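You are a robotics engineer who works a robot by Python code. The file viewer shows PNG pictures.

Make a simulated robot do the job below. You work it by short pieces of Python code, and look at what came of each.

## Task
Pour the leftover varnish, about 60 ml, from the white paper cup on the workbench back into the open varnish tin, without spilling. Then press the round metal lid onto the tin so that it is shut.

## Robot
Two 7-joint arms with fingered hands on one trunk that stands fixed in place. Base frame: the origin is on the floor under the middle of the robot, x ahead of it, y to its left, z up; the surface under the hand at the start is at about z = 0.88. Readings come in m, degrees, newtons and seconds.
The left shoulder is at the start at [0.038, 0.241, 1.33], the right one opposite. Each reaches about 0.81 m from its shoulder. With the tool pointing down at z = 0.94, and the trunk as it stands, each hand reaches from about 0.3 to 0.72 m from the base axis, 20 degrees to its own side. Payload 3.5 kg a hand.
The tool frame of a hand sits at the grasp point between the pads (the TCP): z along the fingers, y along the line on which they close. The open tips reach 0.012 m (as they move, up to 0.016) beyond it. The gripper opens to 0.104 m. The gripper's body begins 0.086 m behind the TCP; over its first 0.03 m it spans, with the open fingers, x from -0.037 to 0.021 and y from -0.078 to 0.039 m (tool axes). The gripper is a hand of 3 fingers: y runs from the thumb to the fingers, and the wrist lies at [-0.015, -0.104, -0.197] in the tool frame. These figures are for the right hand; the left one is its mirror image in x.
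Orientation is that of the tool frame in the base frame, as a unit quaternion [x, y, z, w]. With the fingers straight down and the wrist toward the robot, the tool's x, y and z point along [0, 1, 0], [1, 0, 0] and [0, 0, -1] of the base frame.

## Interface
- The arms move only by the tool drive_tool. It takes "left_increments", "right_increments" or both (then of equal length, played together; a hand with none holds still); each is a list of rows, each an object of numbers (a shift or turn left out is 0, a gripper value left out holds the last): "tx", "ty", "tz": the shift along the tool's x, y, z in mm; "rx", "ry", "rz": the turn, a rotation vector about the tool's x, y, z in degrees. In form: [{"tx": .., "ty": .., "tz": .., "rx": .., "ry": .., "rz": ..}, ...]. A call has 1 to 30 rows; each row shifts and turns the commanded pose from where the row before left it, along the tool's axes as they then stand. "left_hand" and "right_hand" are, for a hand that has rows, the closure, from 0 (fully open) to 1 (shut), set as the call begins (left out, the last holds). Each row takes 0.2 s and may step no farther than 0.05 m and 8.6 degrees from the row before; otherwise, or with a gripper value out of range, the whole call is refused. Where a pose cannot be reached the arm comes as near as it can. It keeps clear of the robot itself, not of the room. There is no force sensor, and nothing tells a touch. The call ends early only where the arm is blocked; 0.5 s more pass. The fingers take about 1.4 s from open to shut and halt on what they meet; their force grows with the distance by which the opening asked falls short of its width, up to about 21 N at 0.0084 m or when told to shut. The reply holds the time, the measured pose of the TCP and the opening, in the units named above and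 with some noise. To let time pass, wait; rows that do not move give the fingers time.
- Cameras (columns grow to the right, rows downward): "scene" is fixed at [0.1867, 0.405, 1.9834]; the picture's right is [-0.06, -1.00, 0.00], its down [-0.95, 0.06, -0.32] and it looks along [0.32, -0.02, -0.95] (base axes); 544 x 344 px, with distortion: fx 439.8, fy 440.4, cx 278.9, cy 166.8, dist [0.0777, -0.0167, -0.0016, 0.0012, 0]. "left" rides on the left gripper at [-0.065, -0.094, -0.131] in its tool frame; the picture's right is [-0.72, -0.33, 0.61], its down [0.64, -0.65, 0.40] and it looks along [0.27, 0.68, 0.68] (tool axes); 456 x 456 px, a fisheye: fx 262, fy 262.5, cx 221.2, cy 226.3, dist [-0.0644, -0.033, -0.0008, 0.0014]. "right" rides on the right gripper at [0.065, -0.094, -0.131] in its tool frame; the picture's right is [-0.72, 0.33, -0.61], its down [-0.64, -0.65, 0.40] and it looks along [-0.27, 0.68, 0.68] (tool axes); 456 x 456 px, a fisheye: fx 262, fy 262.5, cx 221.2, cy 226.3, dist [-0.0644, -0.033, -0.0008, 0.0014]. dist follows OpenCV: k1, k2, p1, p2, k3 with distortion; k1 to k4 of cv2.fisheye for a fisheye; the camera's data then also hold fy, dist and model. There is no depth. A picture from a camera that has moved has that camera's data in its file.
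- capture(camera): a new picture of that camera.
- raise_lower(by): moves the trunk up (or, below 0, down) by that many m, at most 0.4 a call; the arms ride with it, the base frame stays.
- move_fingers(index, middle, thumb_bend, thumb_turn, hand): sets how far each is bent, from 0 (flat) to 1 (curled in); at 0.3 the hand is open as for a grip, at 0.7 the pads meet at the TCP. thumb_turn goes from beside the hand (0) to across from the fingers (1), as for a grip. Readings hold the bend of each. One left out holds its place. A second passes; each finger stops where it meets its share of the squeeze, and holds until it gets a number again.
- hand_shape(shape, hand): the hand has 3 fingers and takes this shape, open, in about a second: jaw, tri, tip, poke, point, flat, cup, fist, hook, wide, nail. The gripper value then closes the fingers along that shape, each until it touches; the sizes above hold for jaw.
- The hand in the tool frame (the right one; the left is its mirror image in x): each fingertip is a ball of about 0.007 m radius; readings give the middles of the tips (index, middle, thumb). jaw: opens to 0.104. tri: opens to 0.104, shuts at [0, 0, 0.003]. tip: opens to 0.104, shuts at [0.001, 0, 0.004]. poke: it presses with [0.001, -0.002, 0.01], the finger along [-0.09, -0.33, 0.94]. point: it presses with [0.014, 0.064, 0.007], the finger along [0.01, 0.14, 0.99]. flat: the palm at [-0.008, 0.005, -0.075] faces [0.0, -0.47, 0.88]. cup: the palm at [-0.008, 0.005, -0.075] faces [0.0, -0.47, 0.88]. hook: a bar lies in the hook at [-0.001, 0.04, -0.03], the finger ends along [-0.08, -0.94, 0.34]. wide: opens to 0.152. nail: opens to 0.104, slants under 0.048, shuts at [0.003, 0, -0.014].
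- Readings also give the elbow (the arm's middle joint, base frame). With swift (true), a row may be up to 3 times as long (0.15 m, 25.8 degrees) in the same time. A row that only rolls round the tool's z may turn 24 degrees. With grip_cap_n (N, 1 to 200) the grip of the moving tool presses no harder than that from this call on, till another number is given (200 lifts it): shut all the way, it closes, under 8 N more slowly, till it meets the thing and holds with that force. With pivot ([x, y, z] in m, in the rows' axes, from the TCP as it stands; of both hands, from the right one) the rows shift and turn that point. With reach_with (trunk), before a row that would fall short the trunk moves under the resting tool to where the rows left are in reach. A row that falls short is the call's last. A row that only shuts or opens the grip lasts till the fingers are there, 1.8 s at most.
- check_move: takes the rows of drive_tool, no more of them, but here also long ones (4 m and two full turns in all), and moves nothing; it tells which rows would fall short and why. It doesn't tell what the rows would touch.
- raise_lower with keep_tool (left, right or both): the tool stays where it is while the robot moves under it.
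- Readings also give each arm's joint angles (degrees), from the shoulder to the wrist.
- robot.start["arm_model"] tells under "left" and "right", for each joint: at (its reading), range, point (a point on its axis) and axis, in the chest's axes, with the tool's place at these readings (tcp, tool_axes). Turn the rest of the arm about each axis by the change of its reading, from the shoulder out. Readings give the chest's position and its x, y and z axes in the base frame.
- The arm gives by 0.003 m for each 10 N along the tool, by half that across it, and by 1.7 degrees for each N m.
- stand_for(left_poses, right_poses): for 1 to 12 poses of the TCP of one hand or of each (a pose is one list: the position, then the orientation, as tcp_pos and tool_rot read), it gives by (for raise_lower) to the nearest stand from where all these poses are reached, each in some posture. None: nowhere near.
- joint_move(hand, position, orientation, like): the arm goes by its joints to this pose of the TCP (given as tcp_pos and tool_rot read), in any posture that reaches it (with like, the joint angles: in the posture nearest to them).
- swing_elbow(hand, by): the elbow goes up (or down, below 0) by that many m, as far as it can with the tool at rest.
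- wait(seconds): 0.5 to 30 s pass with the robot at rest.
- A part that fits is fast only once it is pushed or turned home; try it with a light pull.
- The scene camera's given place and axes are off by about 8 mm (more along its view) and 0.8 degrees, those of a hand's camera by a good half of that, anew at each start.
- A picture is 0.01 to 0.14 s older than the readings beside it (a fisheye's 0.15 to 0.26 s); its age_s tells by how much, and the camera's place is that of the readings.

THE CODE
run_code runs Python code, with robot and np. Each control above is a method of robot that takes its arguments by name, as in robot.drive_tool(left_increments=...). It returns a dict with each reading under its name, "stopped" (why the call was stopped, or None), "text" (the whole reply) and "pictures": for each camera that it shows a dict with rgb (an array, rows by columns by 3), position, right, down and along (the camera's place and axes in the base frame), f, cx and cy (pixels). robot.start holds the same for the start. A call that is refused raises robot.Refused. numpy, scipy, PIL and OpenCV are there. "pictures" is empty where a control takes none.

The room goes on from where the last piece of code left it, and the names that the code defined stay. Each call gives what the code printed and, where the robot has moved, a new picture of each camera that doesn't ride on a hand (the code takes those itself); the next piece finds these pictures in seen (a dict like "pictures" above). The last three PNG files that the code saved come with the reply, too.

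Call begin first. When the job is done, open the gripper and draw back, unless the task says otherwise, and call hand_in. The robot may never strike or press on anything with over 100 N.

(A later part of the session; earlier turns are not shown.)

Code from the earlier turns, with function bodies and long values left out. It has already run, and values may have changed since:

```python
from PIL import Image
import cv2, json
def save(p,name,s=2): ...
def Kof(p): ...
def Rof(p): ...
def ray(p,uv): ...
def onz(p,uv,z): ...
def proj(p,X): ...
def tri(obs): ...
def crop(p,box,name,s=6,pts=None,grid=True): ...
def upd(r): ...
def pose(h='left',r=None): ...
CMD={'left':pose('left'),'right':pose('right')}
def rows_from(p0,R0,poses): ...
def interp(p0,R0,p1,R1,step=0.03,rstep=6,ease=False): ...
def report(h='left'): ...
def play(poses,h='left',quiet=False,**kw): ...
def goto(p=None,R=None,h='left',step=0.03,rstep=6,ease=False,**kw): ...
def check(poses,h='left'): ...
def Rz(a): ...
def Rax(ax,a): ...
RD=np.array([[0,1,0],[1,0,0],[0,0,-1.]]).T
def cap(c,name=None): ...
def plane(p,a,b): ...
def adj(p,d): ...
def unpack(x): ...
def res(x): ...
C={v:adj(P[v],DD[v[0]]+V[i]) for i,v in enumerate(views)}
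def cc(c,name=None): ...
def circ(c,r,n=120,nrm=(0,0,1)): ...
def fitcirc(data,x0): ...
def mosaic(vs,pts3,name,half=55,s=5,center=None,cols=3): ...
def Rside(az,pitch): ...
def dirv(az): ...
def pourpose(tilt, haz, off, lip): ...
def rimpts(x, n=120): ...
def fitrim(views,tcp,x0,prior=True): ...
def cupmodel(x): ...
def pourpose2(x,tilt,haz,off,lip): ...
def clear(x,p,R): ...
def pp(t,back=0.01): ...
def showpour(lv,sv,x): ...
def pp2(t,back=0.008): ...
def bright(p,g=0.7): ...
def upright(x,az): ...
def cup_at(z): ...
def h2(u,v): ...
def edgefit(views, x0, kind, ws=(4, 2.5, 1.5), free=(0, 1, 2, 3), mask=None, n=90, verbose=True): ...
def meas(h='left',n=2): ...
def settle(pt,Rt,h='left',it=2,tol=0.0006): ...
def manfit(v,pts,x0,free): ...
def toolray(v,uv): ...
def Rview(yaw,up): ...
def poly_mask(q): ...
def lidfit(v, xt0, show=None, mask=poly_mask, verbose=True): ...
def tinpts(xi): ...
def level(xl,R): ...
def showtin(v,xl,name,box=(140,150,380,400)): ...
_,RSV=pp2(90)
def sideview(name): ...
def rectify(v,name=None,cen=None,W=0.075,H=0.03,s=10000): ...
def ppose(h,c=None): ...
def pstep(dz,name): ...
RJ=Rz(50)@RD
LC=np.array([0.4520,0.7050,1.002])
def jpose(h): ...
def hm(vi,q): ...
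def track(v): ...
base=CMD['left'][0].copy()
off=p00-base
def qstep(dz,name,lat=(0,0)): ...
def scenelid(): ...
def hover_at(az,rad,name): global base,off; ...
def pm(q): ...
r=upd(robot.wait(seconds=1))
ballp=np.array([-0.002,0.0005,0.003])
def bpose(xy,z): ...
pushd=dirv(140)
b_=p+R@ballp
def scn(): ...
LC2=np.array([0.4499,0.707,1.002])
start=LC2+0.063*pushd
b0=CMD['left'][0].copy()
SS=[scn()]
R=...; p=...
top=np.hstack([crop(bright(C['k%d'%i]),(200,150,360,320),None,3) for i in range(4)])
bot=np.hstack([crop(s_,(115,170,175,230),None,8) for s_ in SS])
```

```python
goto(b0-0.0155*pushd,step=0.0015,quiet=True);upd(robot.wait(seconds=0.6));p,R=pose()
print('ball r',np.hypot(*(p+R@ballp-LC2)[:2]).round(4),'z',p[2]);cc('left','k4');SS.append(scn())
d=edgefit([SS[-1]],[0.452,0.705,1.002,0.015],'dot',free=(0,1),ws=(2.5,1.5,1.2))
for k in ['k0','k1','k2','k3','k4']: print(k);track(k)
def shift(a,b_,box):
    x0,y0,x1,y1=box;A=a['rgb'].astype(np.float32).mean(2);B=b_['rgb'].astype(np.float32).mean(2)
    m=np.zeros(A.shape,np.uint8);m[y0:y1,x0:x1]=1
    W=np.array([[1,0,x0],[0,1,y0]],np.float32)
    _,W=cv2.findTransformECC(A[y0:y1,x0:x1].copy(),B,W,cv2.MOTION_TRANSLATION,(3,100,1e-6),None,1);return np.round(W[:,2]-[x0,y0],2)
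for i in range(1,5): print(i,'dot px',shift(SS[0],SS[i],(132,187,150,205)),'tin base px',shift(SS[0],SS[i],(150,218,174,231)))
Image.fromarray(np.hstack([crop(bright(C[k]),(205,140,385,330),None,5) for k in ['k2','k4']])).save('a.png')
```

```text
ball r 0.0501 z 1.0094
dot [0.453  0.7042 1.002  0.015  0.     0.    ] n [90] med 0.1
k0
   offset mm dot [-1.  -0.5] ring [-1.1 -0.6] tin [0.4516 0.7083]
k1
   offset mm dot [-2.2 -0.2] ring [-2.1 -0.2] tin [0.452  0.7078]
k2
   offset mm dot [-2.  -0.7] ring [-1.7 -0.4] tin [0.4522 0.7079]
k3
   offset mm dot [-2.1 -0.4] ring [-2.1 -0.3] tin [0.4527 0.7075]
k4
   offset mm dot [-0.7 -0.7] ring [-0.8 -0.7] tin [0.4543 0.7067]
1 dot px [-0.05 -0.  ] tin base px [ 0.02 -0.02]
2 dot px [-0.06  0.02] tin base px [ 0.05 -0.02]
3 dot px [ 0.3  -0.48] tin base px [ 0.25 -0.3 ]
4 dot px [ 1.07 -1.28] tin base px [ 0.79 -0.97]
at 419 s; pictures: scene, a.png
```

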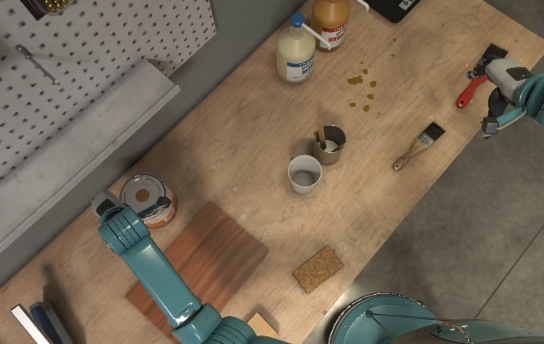

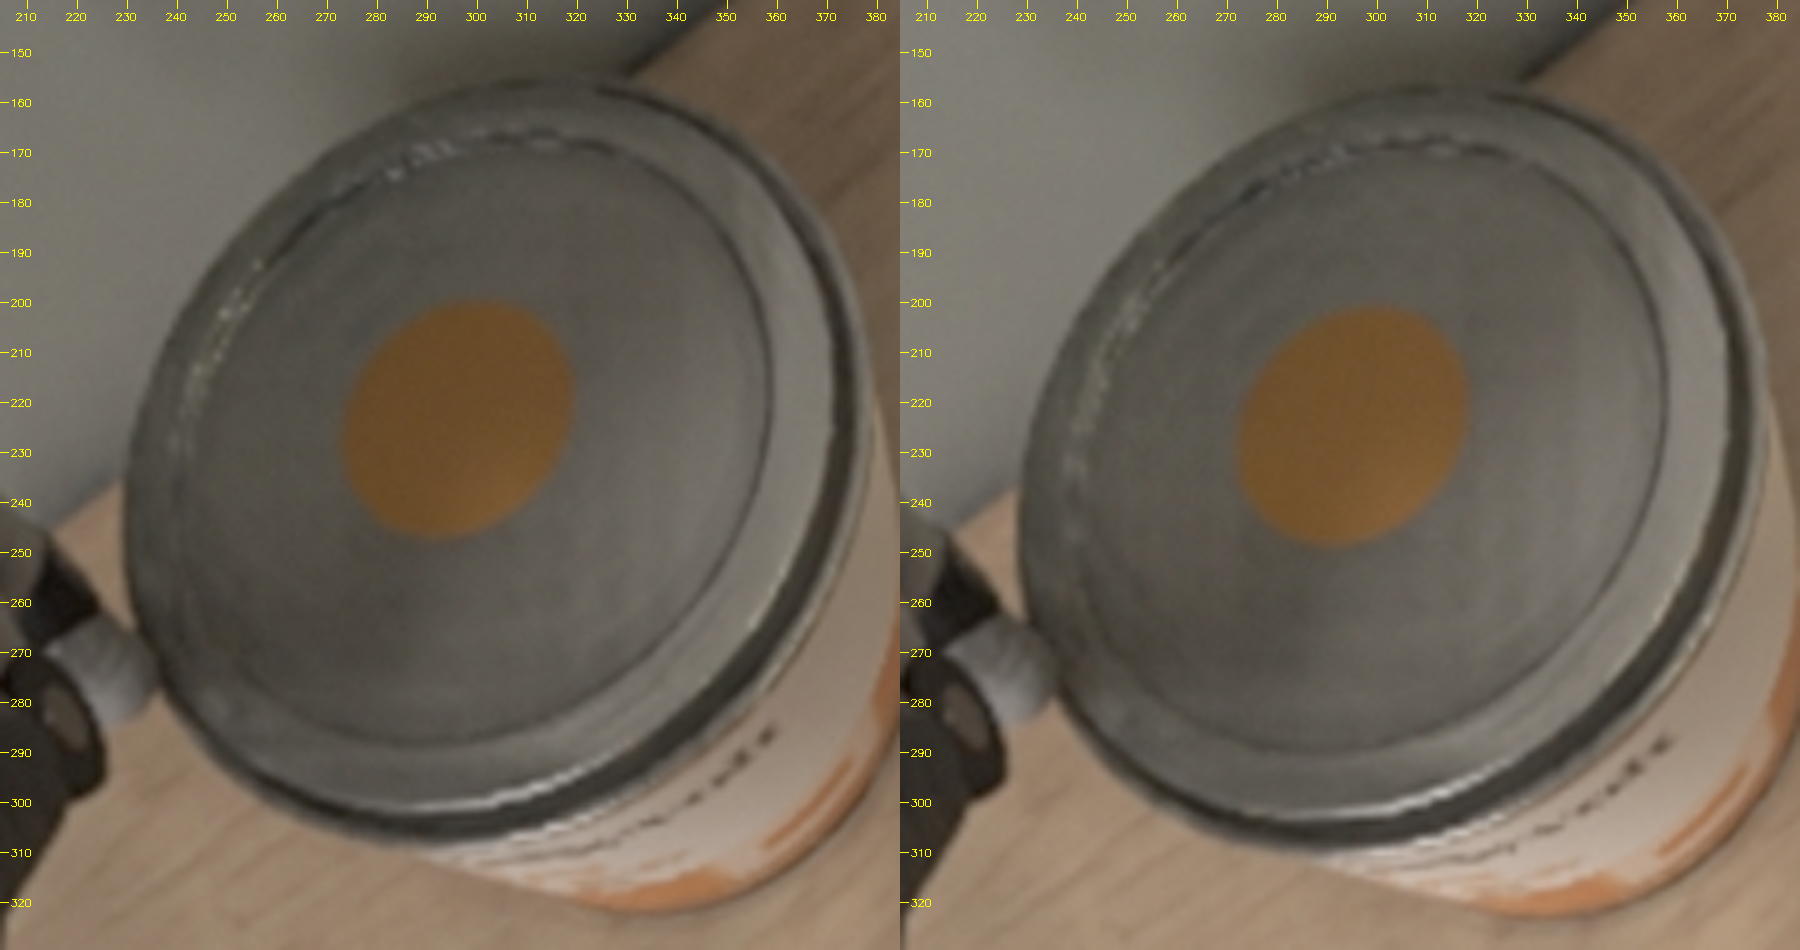

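```python
goto(CMD['left'][0]+0.006*pushd,step=0.002,quiet=True)
goto(CMD['left'][0]+[0,0,0.018],step=0.005,quiet=True)
un=dirv(44.5)
for v,uvs in [('v0',[(365,2),(320,170),(292,330)]),('l18',[(217,110),(221,220),(228,320)])]:
    for uv in uvs:
        d=ray(C[v],h2(*uv));o=C[v]['position'];print(v,[ (u_,round(float((o+d*(u_-o@un)/(d@un))[2]),4)) for u_ in (0.82,0.8315,0.84)])
print('tin u',LC@un)
goto([0.40,0.68,1.03],RJ,step=0.015,quiet=True)
robot.hand_shape(shape='jaw',hand='left')
r=upd(robot.drive_tool(left_increments=[{}]*8,left_hand=1.0));r=upd(robot.wait(seconds=0.5));print(r['left_fingertips'])
LC=np.array([0.4530,0.7042,1.002])
o0=hover_at(0,0.0,'n0')
save(bright(C['n0']),'a.png');crop(cc('scene'),(80,140,220,260),'b.png',7)
```

```text
v0 [(0.82, 1.2133), (0.8315, 1.2329), (0.84, 1.2474)]
v0 [(0.82, 1.2079), (0.8315, 1.227), (0.84, 1.2411)]
v0 [(0.82, 1.2083), (0.8315, 1.2274), (0.84, 1.2415)]
l18 [(0.82, 1.2025), (0.8315, 1.2312), (0.84, 1.2523)]
l18 [(0.82, 1.2011), (0.8315, 1.2296), (0.84, 1.2506)]
l18 [(0.82, 1.207), (0.8315, 1.2361), (0.84, 1.2577)]
tin u 0.8165302343490849
[[-0.0059, 0.0351, 0.0081], [0.01, -0.0047, 0.0002], [-0.0031, 0.0185, -0.0065]]
hover [0.4513 0.7042 1.0198] want [0.4515 0.7055 1.0187]
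   offset mm dot [ 0.4 -1.6] ring [ 0.4 -1.3] tin [0.4518 0.7067]
at 438 s; pictures: scene, a.png, b.png
```

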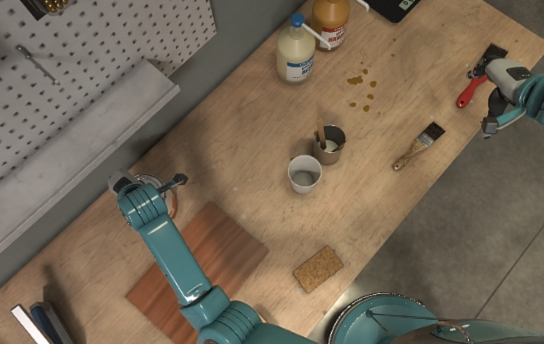

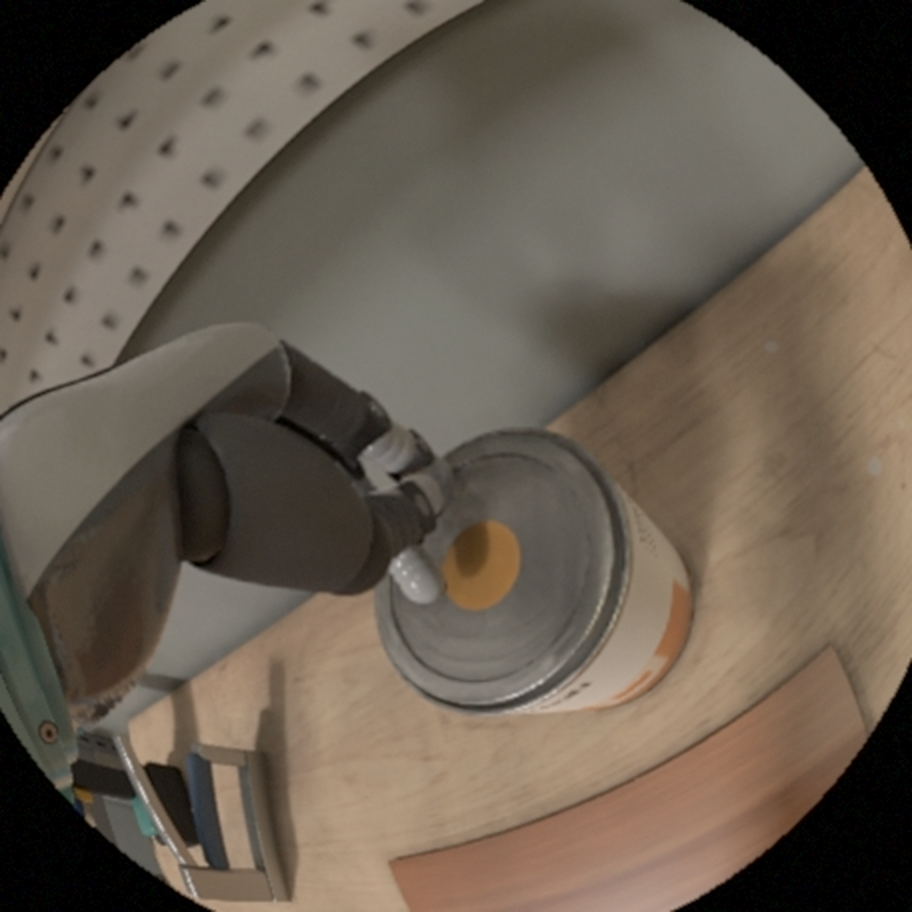

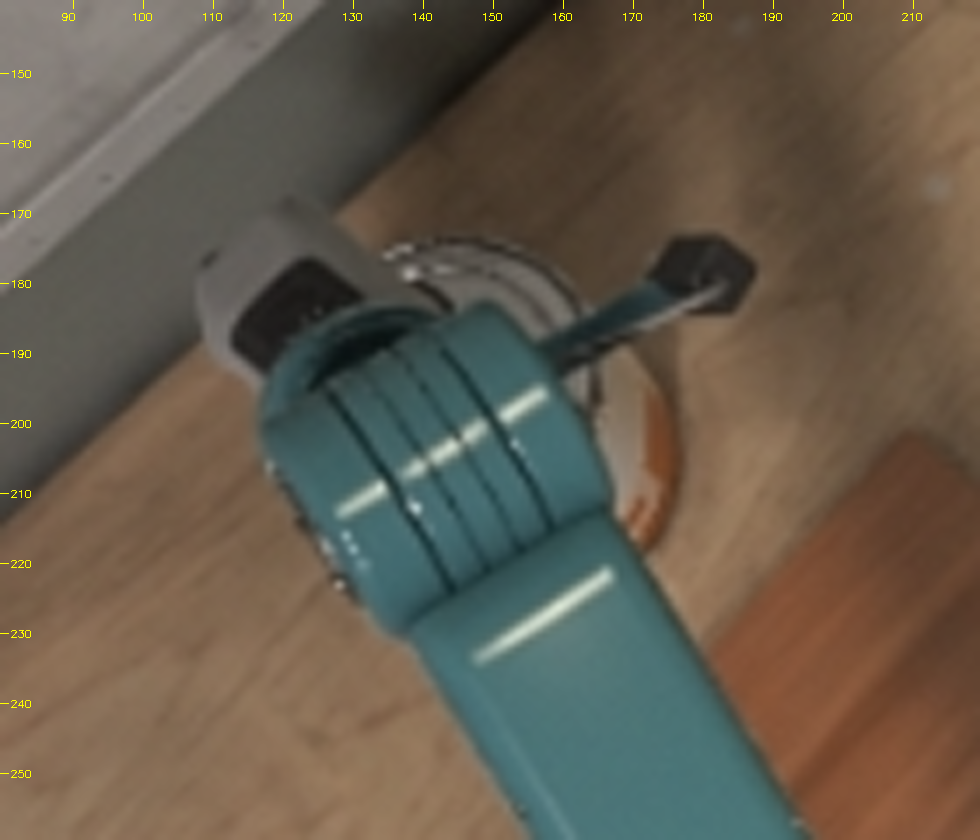

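```python
goto(CMD['left'][0]+[0,0,0.015],step=0.005,quiet=True)
goto(CMD['left'][0]-0.04*RJ[:,1],step=0.015,quiet=True)
r=upd(robot.drive_tool(left_increments=[{}]*10,left_hand=0.0));r=upd(robot.wait(seconds=2));print(r['left_fingertips'],r['left_bend'])
r=upd(robot.drive_tool(left_increments=[{}]*10,left_hand=1.0));r=upd(robot.wait(seconds=0.5));print(r['left_fingertips'],r['left_bend'])
o0=hover_at(0,0.0,'n0')
crop(bright(C['n0']),(140,170,360,400),'a.png',4)
```

```text
[[-0.0058, 0.0572, 0.0033], [0.0106, 0.0591, 0.0039], [-0.0006, -0.0595, 0.0005]] [0.3, 0.3, 0.35, 0.97]
[[-0.0052, 0.0031, 0.0044], [0.01, 0.0012, 0.0028], [0.0011, -0.0036, 0.0021]] [0.71, 0.72, 0.71, 1.0]
hover [0.4536 0.7046 1.0189] want [0.4515 0.7055 1.0187]
   offset mm dot [ 0.2 -1.5] ring [ 0.5 -1.3] tin [0.4522 0.7056]
at 460 s; pictures: scene, a.png
```

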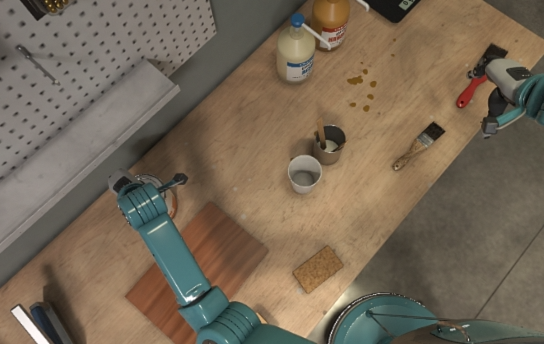

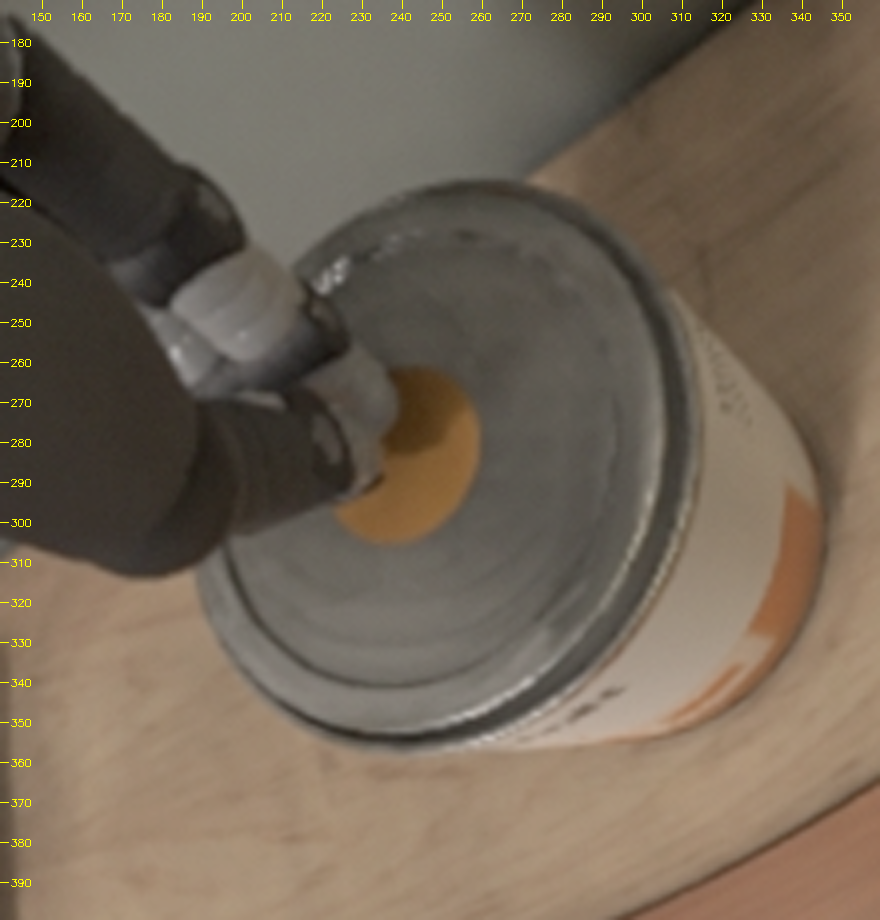

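```python
for i,dz in enumerate([0.009,0.02,0.026,0.028,0.030]):
    o=qstep(dz,'n%d'%(i+1))
    if np.linalg.norm(o-o0)>0.002 or pose()[0][2]-(CMD['left'][0]+off)[2]>0.0215: break
upd(robot.wait(seconds=1.5));cc('left','n9');track('n9')
goto(base+[0,0,0.004],step=0.003,quiet=True)
for az,rad,nm in [(140,0.030,'L'),(50,0.028,'F'),(320,0.030,'R')]:
    hover_at(az,rad,nm+'0')
    qstep(0.010,nm+'1');qstep(0.0225,nm+'2')
    goto(base+[0,0,0.004],step=0.003,quiet=True)
ims=[crop(bright(C[k]),(140,160,380,400),None,3) for k in ['n9','L2','F2','R2']]
Image.fromarray(np.vstack([np.hstack(ims[:2]),np.hstack(ims[2:])])).save('a.png')
```

```text
n1 dz 0.009 tcp [0.4528 0.7045 1.0123] give mm [-0.8 -0.1  2.4] ~N 8 rot [-0.4 -0.4  0.1] [[-0.0049, 0.002, 0.0047], [0.01, 0.0012, 0.0028], [0.0011, -0.0036, 0.0021]] True
   offset mm dot [ 0.1 -1.8] ring [ 0.5 -1.7] tin [0.4524 0.7059]
n2 dz 0.02 tcp [0.4531 0.7048 1.0119] give mm [-0.5  0.2 13. ] ~N 43 rot [ 0. -1. -0.] [[-0.0049, 0.002, 0.0047], [0.01, 0.0012, 0.0028], [0.0011, -0.0036, 0.0021]] True
   offset mm dot [ 0.1 -1.7] ring [ 0.5 -1.7] tin [0.4517 0.7055]
n3 dz 0.026 tcp [0.4531 0.7047 1.0119] give mm [-0.5  0.1 19. ] ~N 63 rot [ 0.4 -1.4  0. ] [[-0.0049, 0.002, 0.0047], [0.01, 0.0012, 0.0028], [0.0023, -0.0044, 0.0019]] True
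   offset mm dot [ 0.  -1.5] ring [ 0.4 -1.4] tin [0.4535 0.7054]
n4 dz 0.028 tcp [0.4526 0.7049 1.0122] give mm [-1.   0.3 21.3] ~N 71 rot [ 0.4 -1.5  0. ] [[-0.0049, 0.002, 0.0047], [0.01, 0.0012, 0.0028], [0.0023, -0.0044, 0.0019]] True
   offset mm dot [ 0.1 -1.6] ring [ 0.5 -1.5] tin [0.4534 0.7054]
n5 dz 0.03 tcp [0.4526 0.705  1.0122] give mm [-1.   0.4 23.3] ~N 78 rot [ 0.4 -1.5  0. ] [[-0.0049, 0.002, 0.0047], [0.01, 0.0012, 0.0028], [0.0023, -0.0044, 0.0019]] True
   offset mm dot [-0.1 -1.6] ring [ 0.3 -1.5] tin [0.4527 0.7063]
   offset mm dot [-0.1 -1.6] ring [ 0.3 -1.5] tin [0.4527 0.7063]
hover [0.4291 0.724  1.0179] want [0.4285 0.7248 1.0187]
   offset mm dot [-0.4 -1. ] ring [-0.3 -0.8] tin [0.4538 0.7055]
L1 dz 0.01 tcp [0.4305 0.7255 1.0103] give mm [1.4 1.5 2.4] ~N 8 rot [-0.1 -0.6  0. ] [[-0.0049, 0.002, 0.0047], [0.01, 0.0012, 0.0028], [0.0007, -0.004, 0.0016]] True
   offset mm dot [-0.6 -1.3] ring [-0.5 -1.1] tin [0.4513 0.7061]
L2 dz 0.0225 tcp [0.4306 0.7258 1.0099] give mm [ 1.5  1.8 14.5] ~N 48 rot [ 0.3 -1.3  0. ] [[-0.0049, 0.002, 0.0047], [0.01, 0.0012, 0.0028], [0.0025, -0.0046, 0.0019]] True
   offset mm dot [-0.6 -1.6] ring [-0.3 -1.2] tin [0.4533 0.7069]
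hover [0.4707 0.7265 1.0181] want [0.4695 0.7269 1.0187]
   offset mm dot [ 1.3 -0.8] ring [ 0.9 -1.2] tin [0.4522 0.7055]
F1 dz 0.01 tcp [0.4712 0.7263 1.0122] give mm [ 0.5 -0.2  4.1] ~N 14 rot [-0.2 -0.5 -0.1] [[-0.0049, 0.002, 0.0047], [0.01, 0.0012, 0.0028], [0.0023, -0.004, 0.0026]] True
   offset mm dot [ 1.  -1.2] ring [ 1.  -1.6] tin [0.4515 0.705 ]
F2 dz 0.0225 tcp [0.4715 0.7266 1.0119] give mm [ 0.8  0.1 16.3] ~N 54 rot [ 0.1 -1.1  0. ] [[-0.0049, 0.002, 0.0047], [0.01, 0.0012, 0.0028], [0.0023, -0.004, 0.0026]] True
   offset mm dot [ 1.2 -1. ] ring [ 1.  -1.4] tin [0.4511 0.7058]
hover [0.4753 0.6848 1.0176] want [0.4744 0.6862 1.0187]
   offset mm dot [ 0.9 -1.2] ring [ 0.8 -1.3] tin [0.4527 0.7068]
R1 dz 0.01 tcp [0.4762 0.6859 1.0111] give mm [0.9 1.1 3.5] ~N 12 rot [-0.2 -0.6  0. ] [[-0.0049, 0.002, 0.0047], [0.01, 0.0012, 0.0028], [0.0023, -0.004, 0.0026]] True
   offset mm dot [ 1.  -1.6] ring [ 1.  -1.8] tin [0.4522 0.7054]
R2 dz 0.0225 tcp [0.4764 0.6861 1.0108] give mm [ 1.1  1.3 15.7] ~N 52 rot [-0.1 -1.2  0.1] [[-0.0049, 0.002, 0.0047], [0.01, 0.0012, 0.0028], [0.0023, -0.004, 0.0026]] True
   offset mm dot [ 0.5 -1.2] ring [ 0.3 -1.3] tin [0.4522 0.707 ]
at 503 s; pictures: scene, a.png
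```

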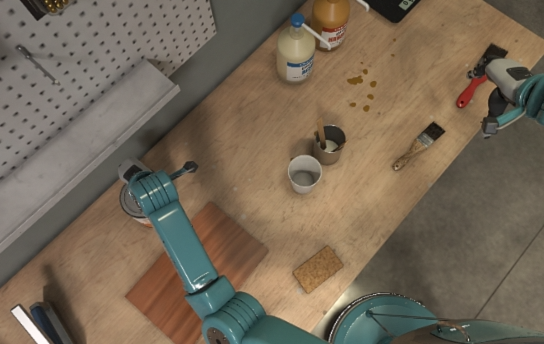

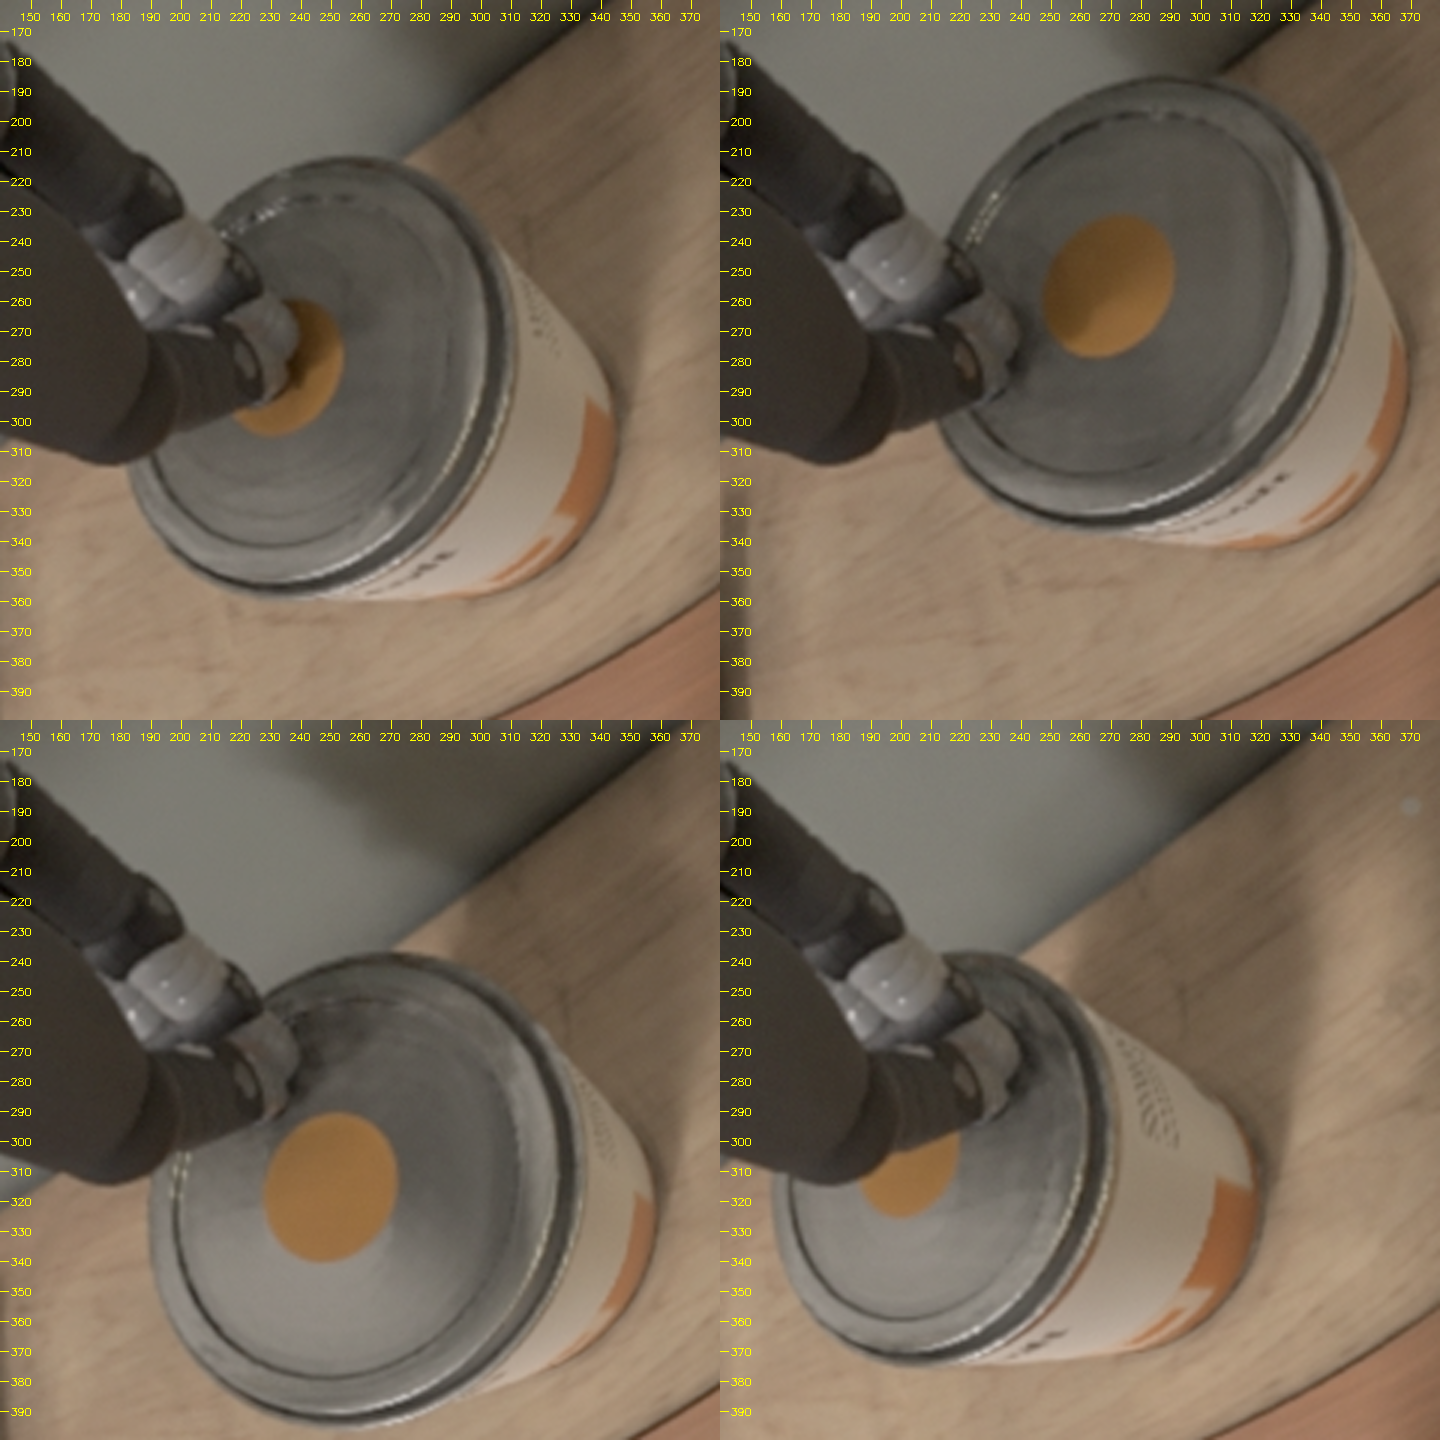

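```python
goto(CMD['left'][0]+[-0.005,-0.005,0.015],step=0.005,quiet=True)
goto([0.35,0.62,1.06],RJ,step=0.02,quiet=True)
sideview('v3')
Image.fromarray(np.vstack([rectify('v0')[150:500],rectify('v3')[150:500]])).save('a.png')
goto([0.32,0.68,1.075],RSV,step=0.02,quiet=True)
goto([0.33,0.60,1.08],RJ,step=0.02,rstep=6,quiet=True)
r=upd(robot.drive_tool(left_increments=[{}]*8,left_hand=0.0))
goto([0.26,0.64,1.16],Rz(55)@RD,step=0.025,ease=True)
upd(robot.wait(seconds=2))
save(bright(cc('left','z0')),'b.png');save(cc('scene','sz'),'c.png',3)
```

```text
left t 511.3 pos [0.3666 0.7546 1.0578] err mm [ 1.6 -0.4 -1.6] rot err [-0.46 -0.12  0.01] gap 0.0002 J [-1.1, 32.7, 26.1, 85.1, -77.0, -49.6, 87.5] elb [0.0479, 0.4129, 1.0315] stopped None
left t 521.6 pos [0.2612 0.6399 1.158 ] err mm [ 1.2 -0.1 -2. ] rot err [-0.58  0.06 -0.17] gap 0.101 J [-18.3, 58.7, 69.5, 114.3, 46.3, -109.3, 31.1] elb [0.0024, 0.5107, 1.1533] stopped None
at 524 s; pictures: scene, a.png, b.png, c.png
```

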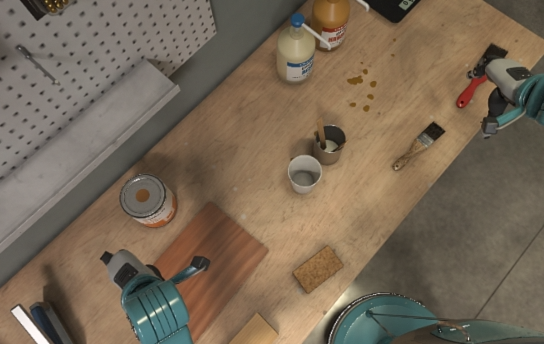

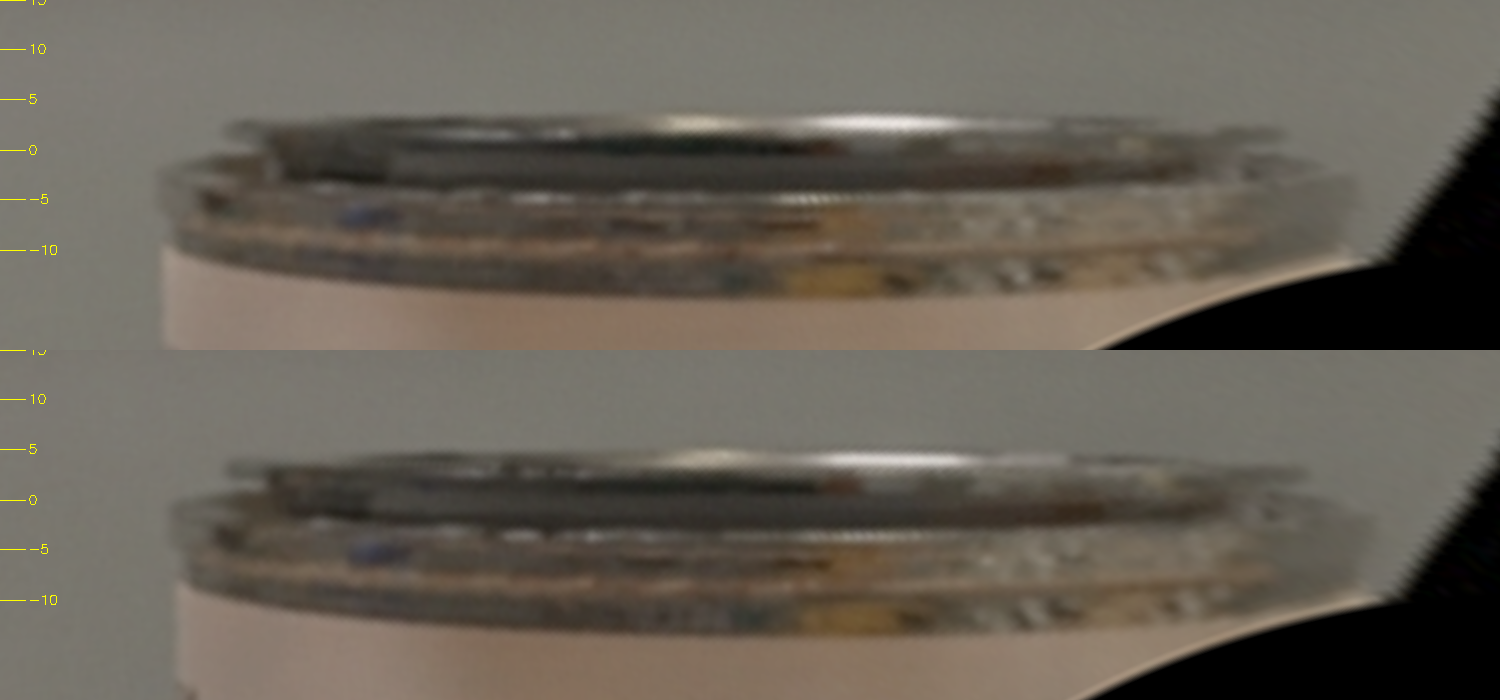

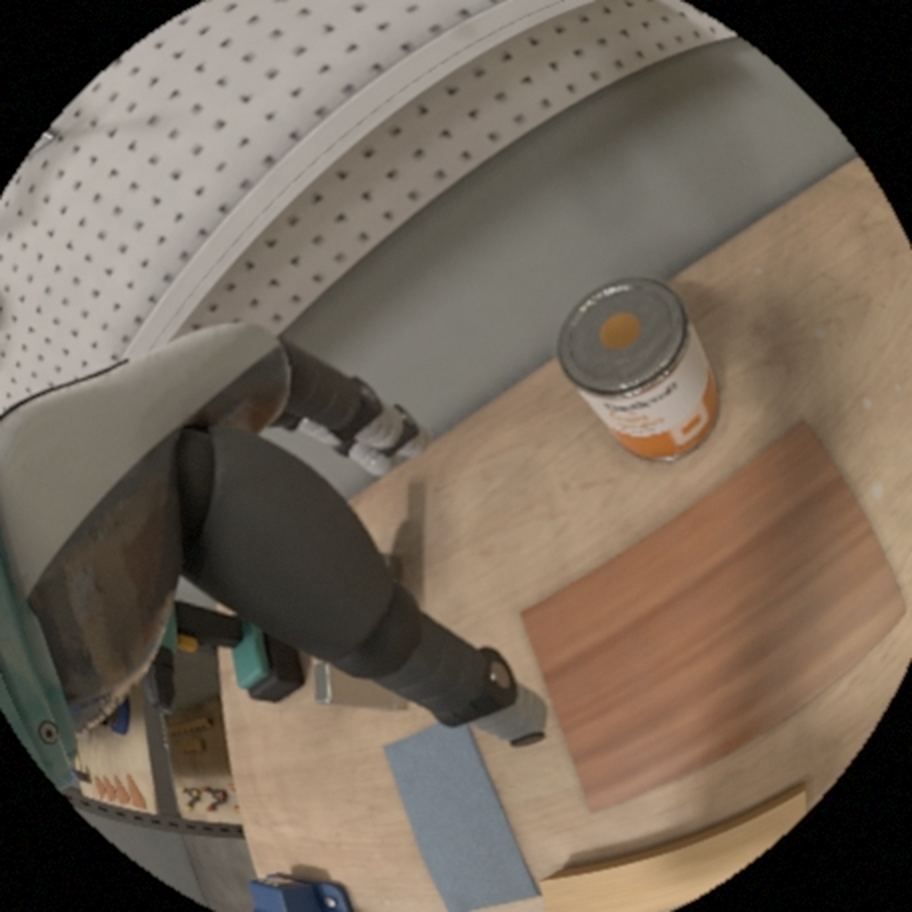

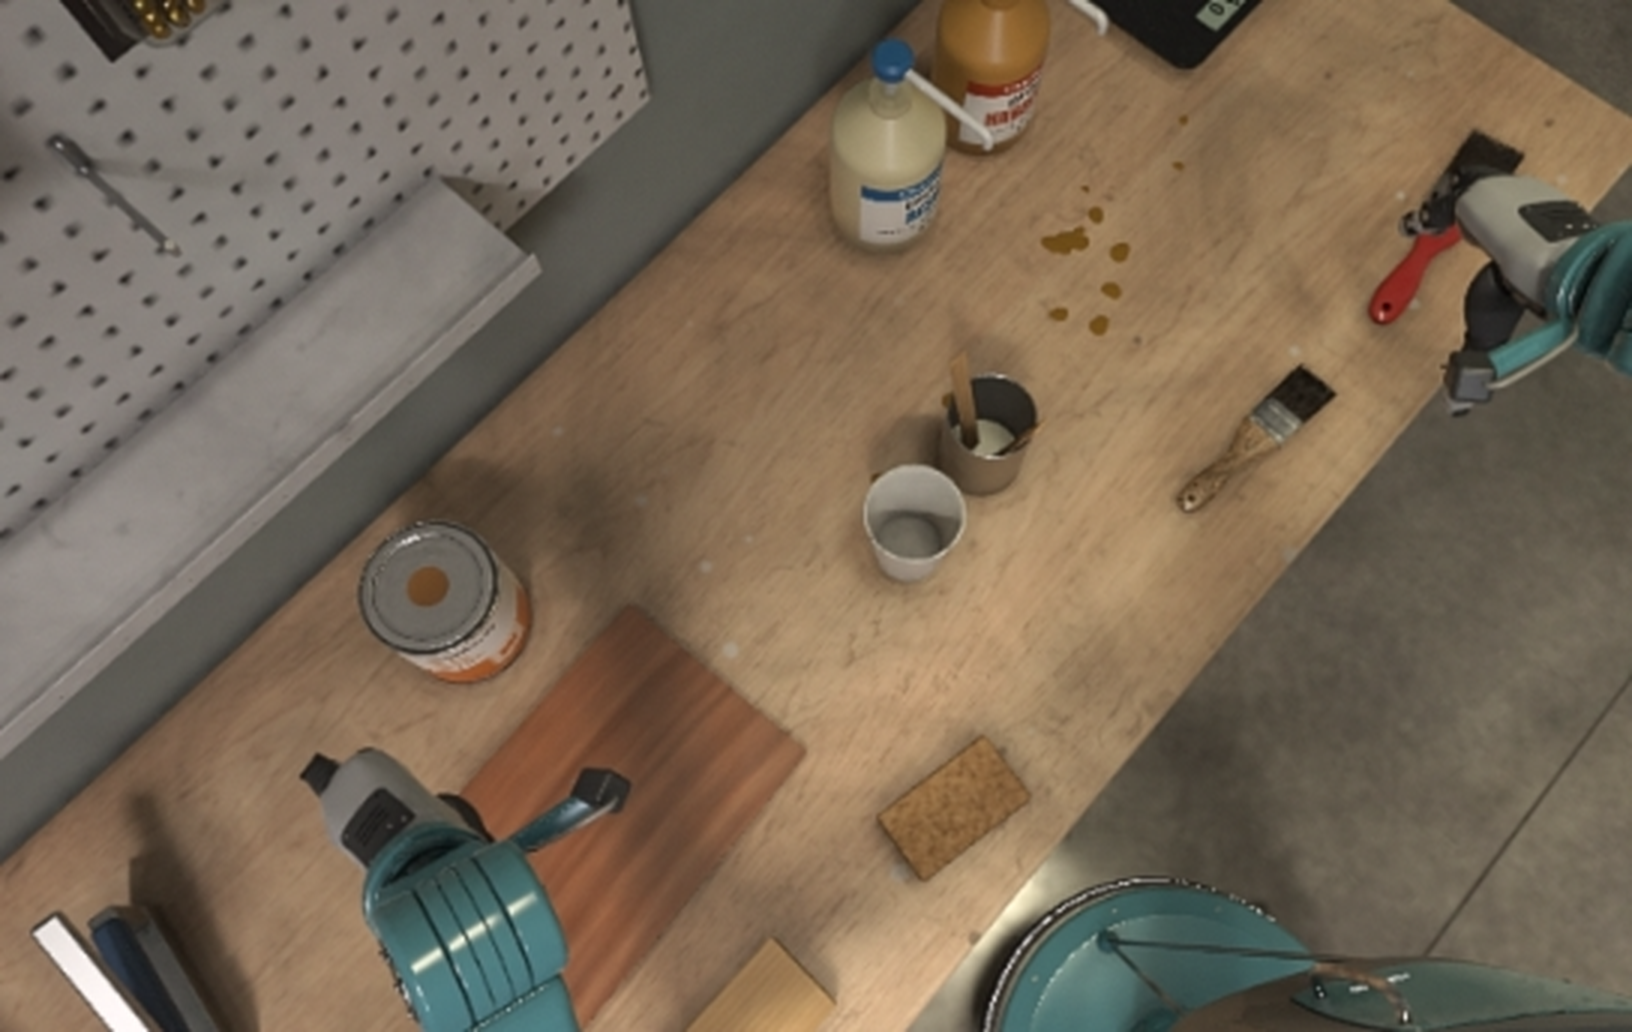

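Request:
hand_in()

```text
Handed in.
```

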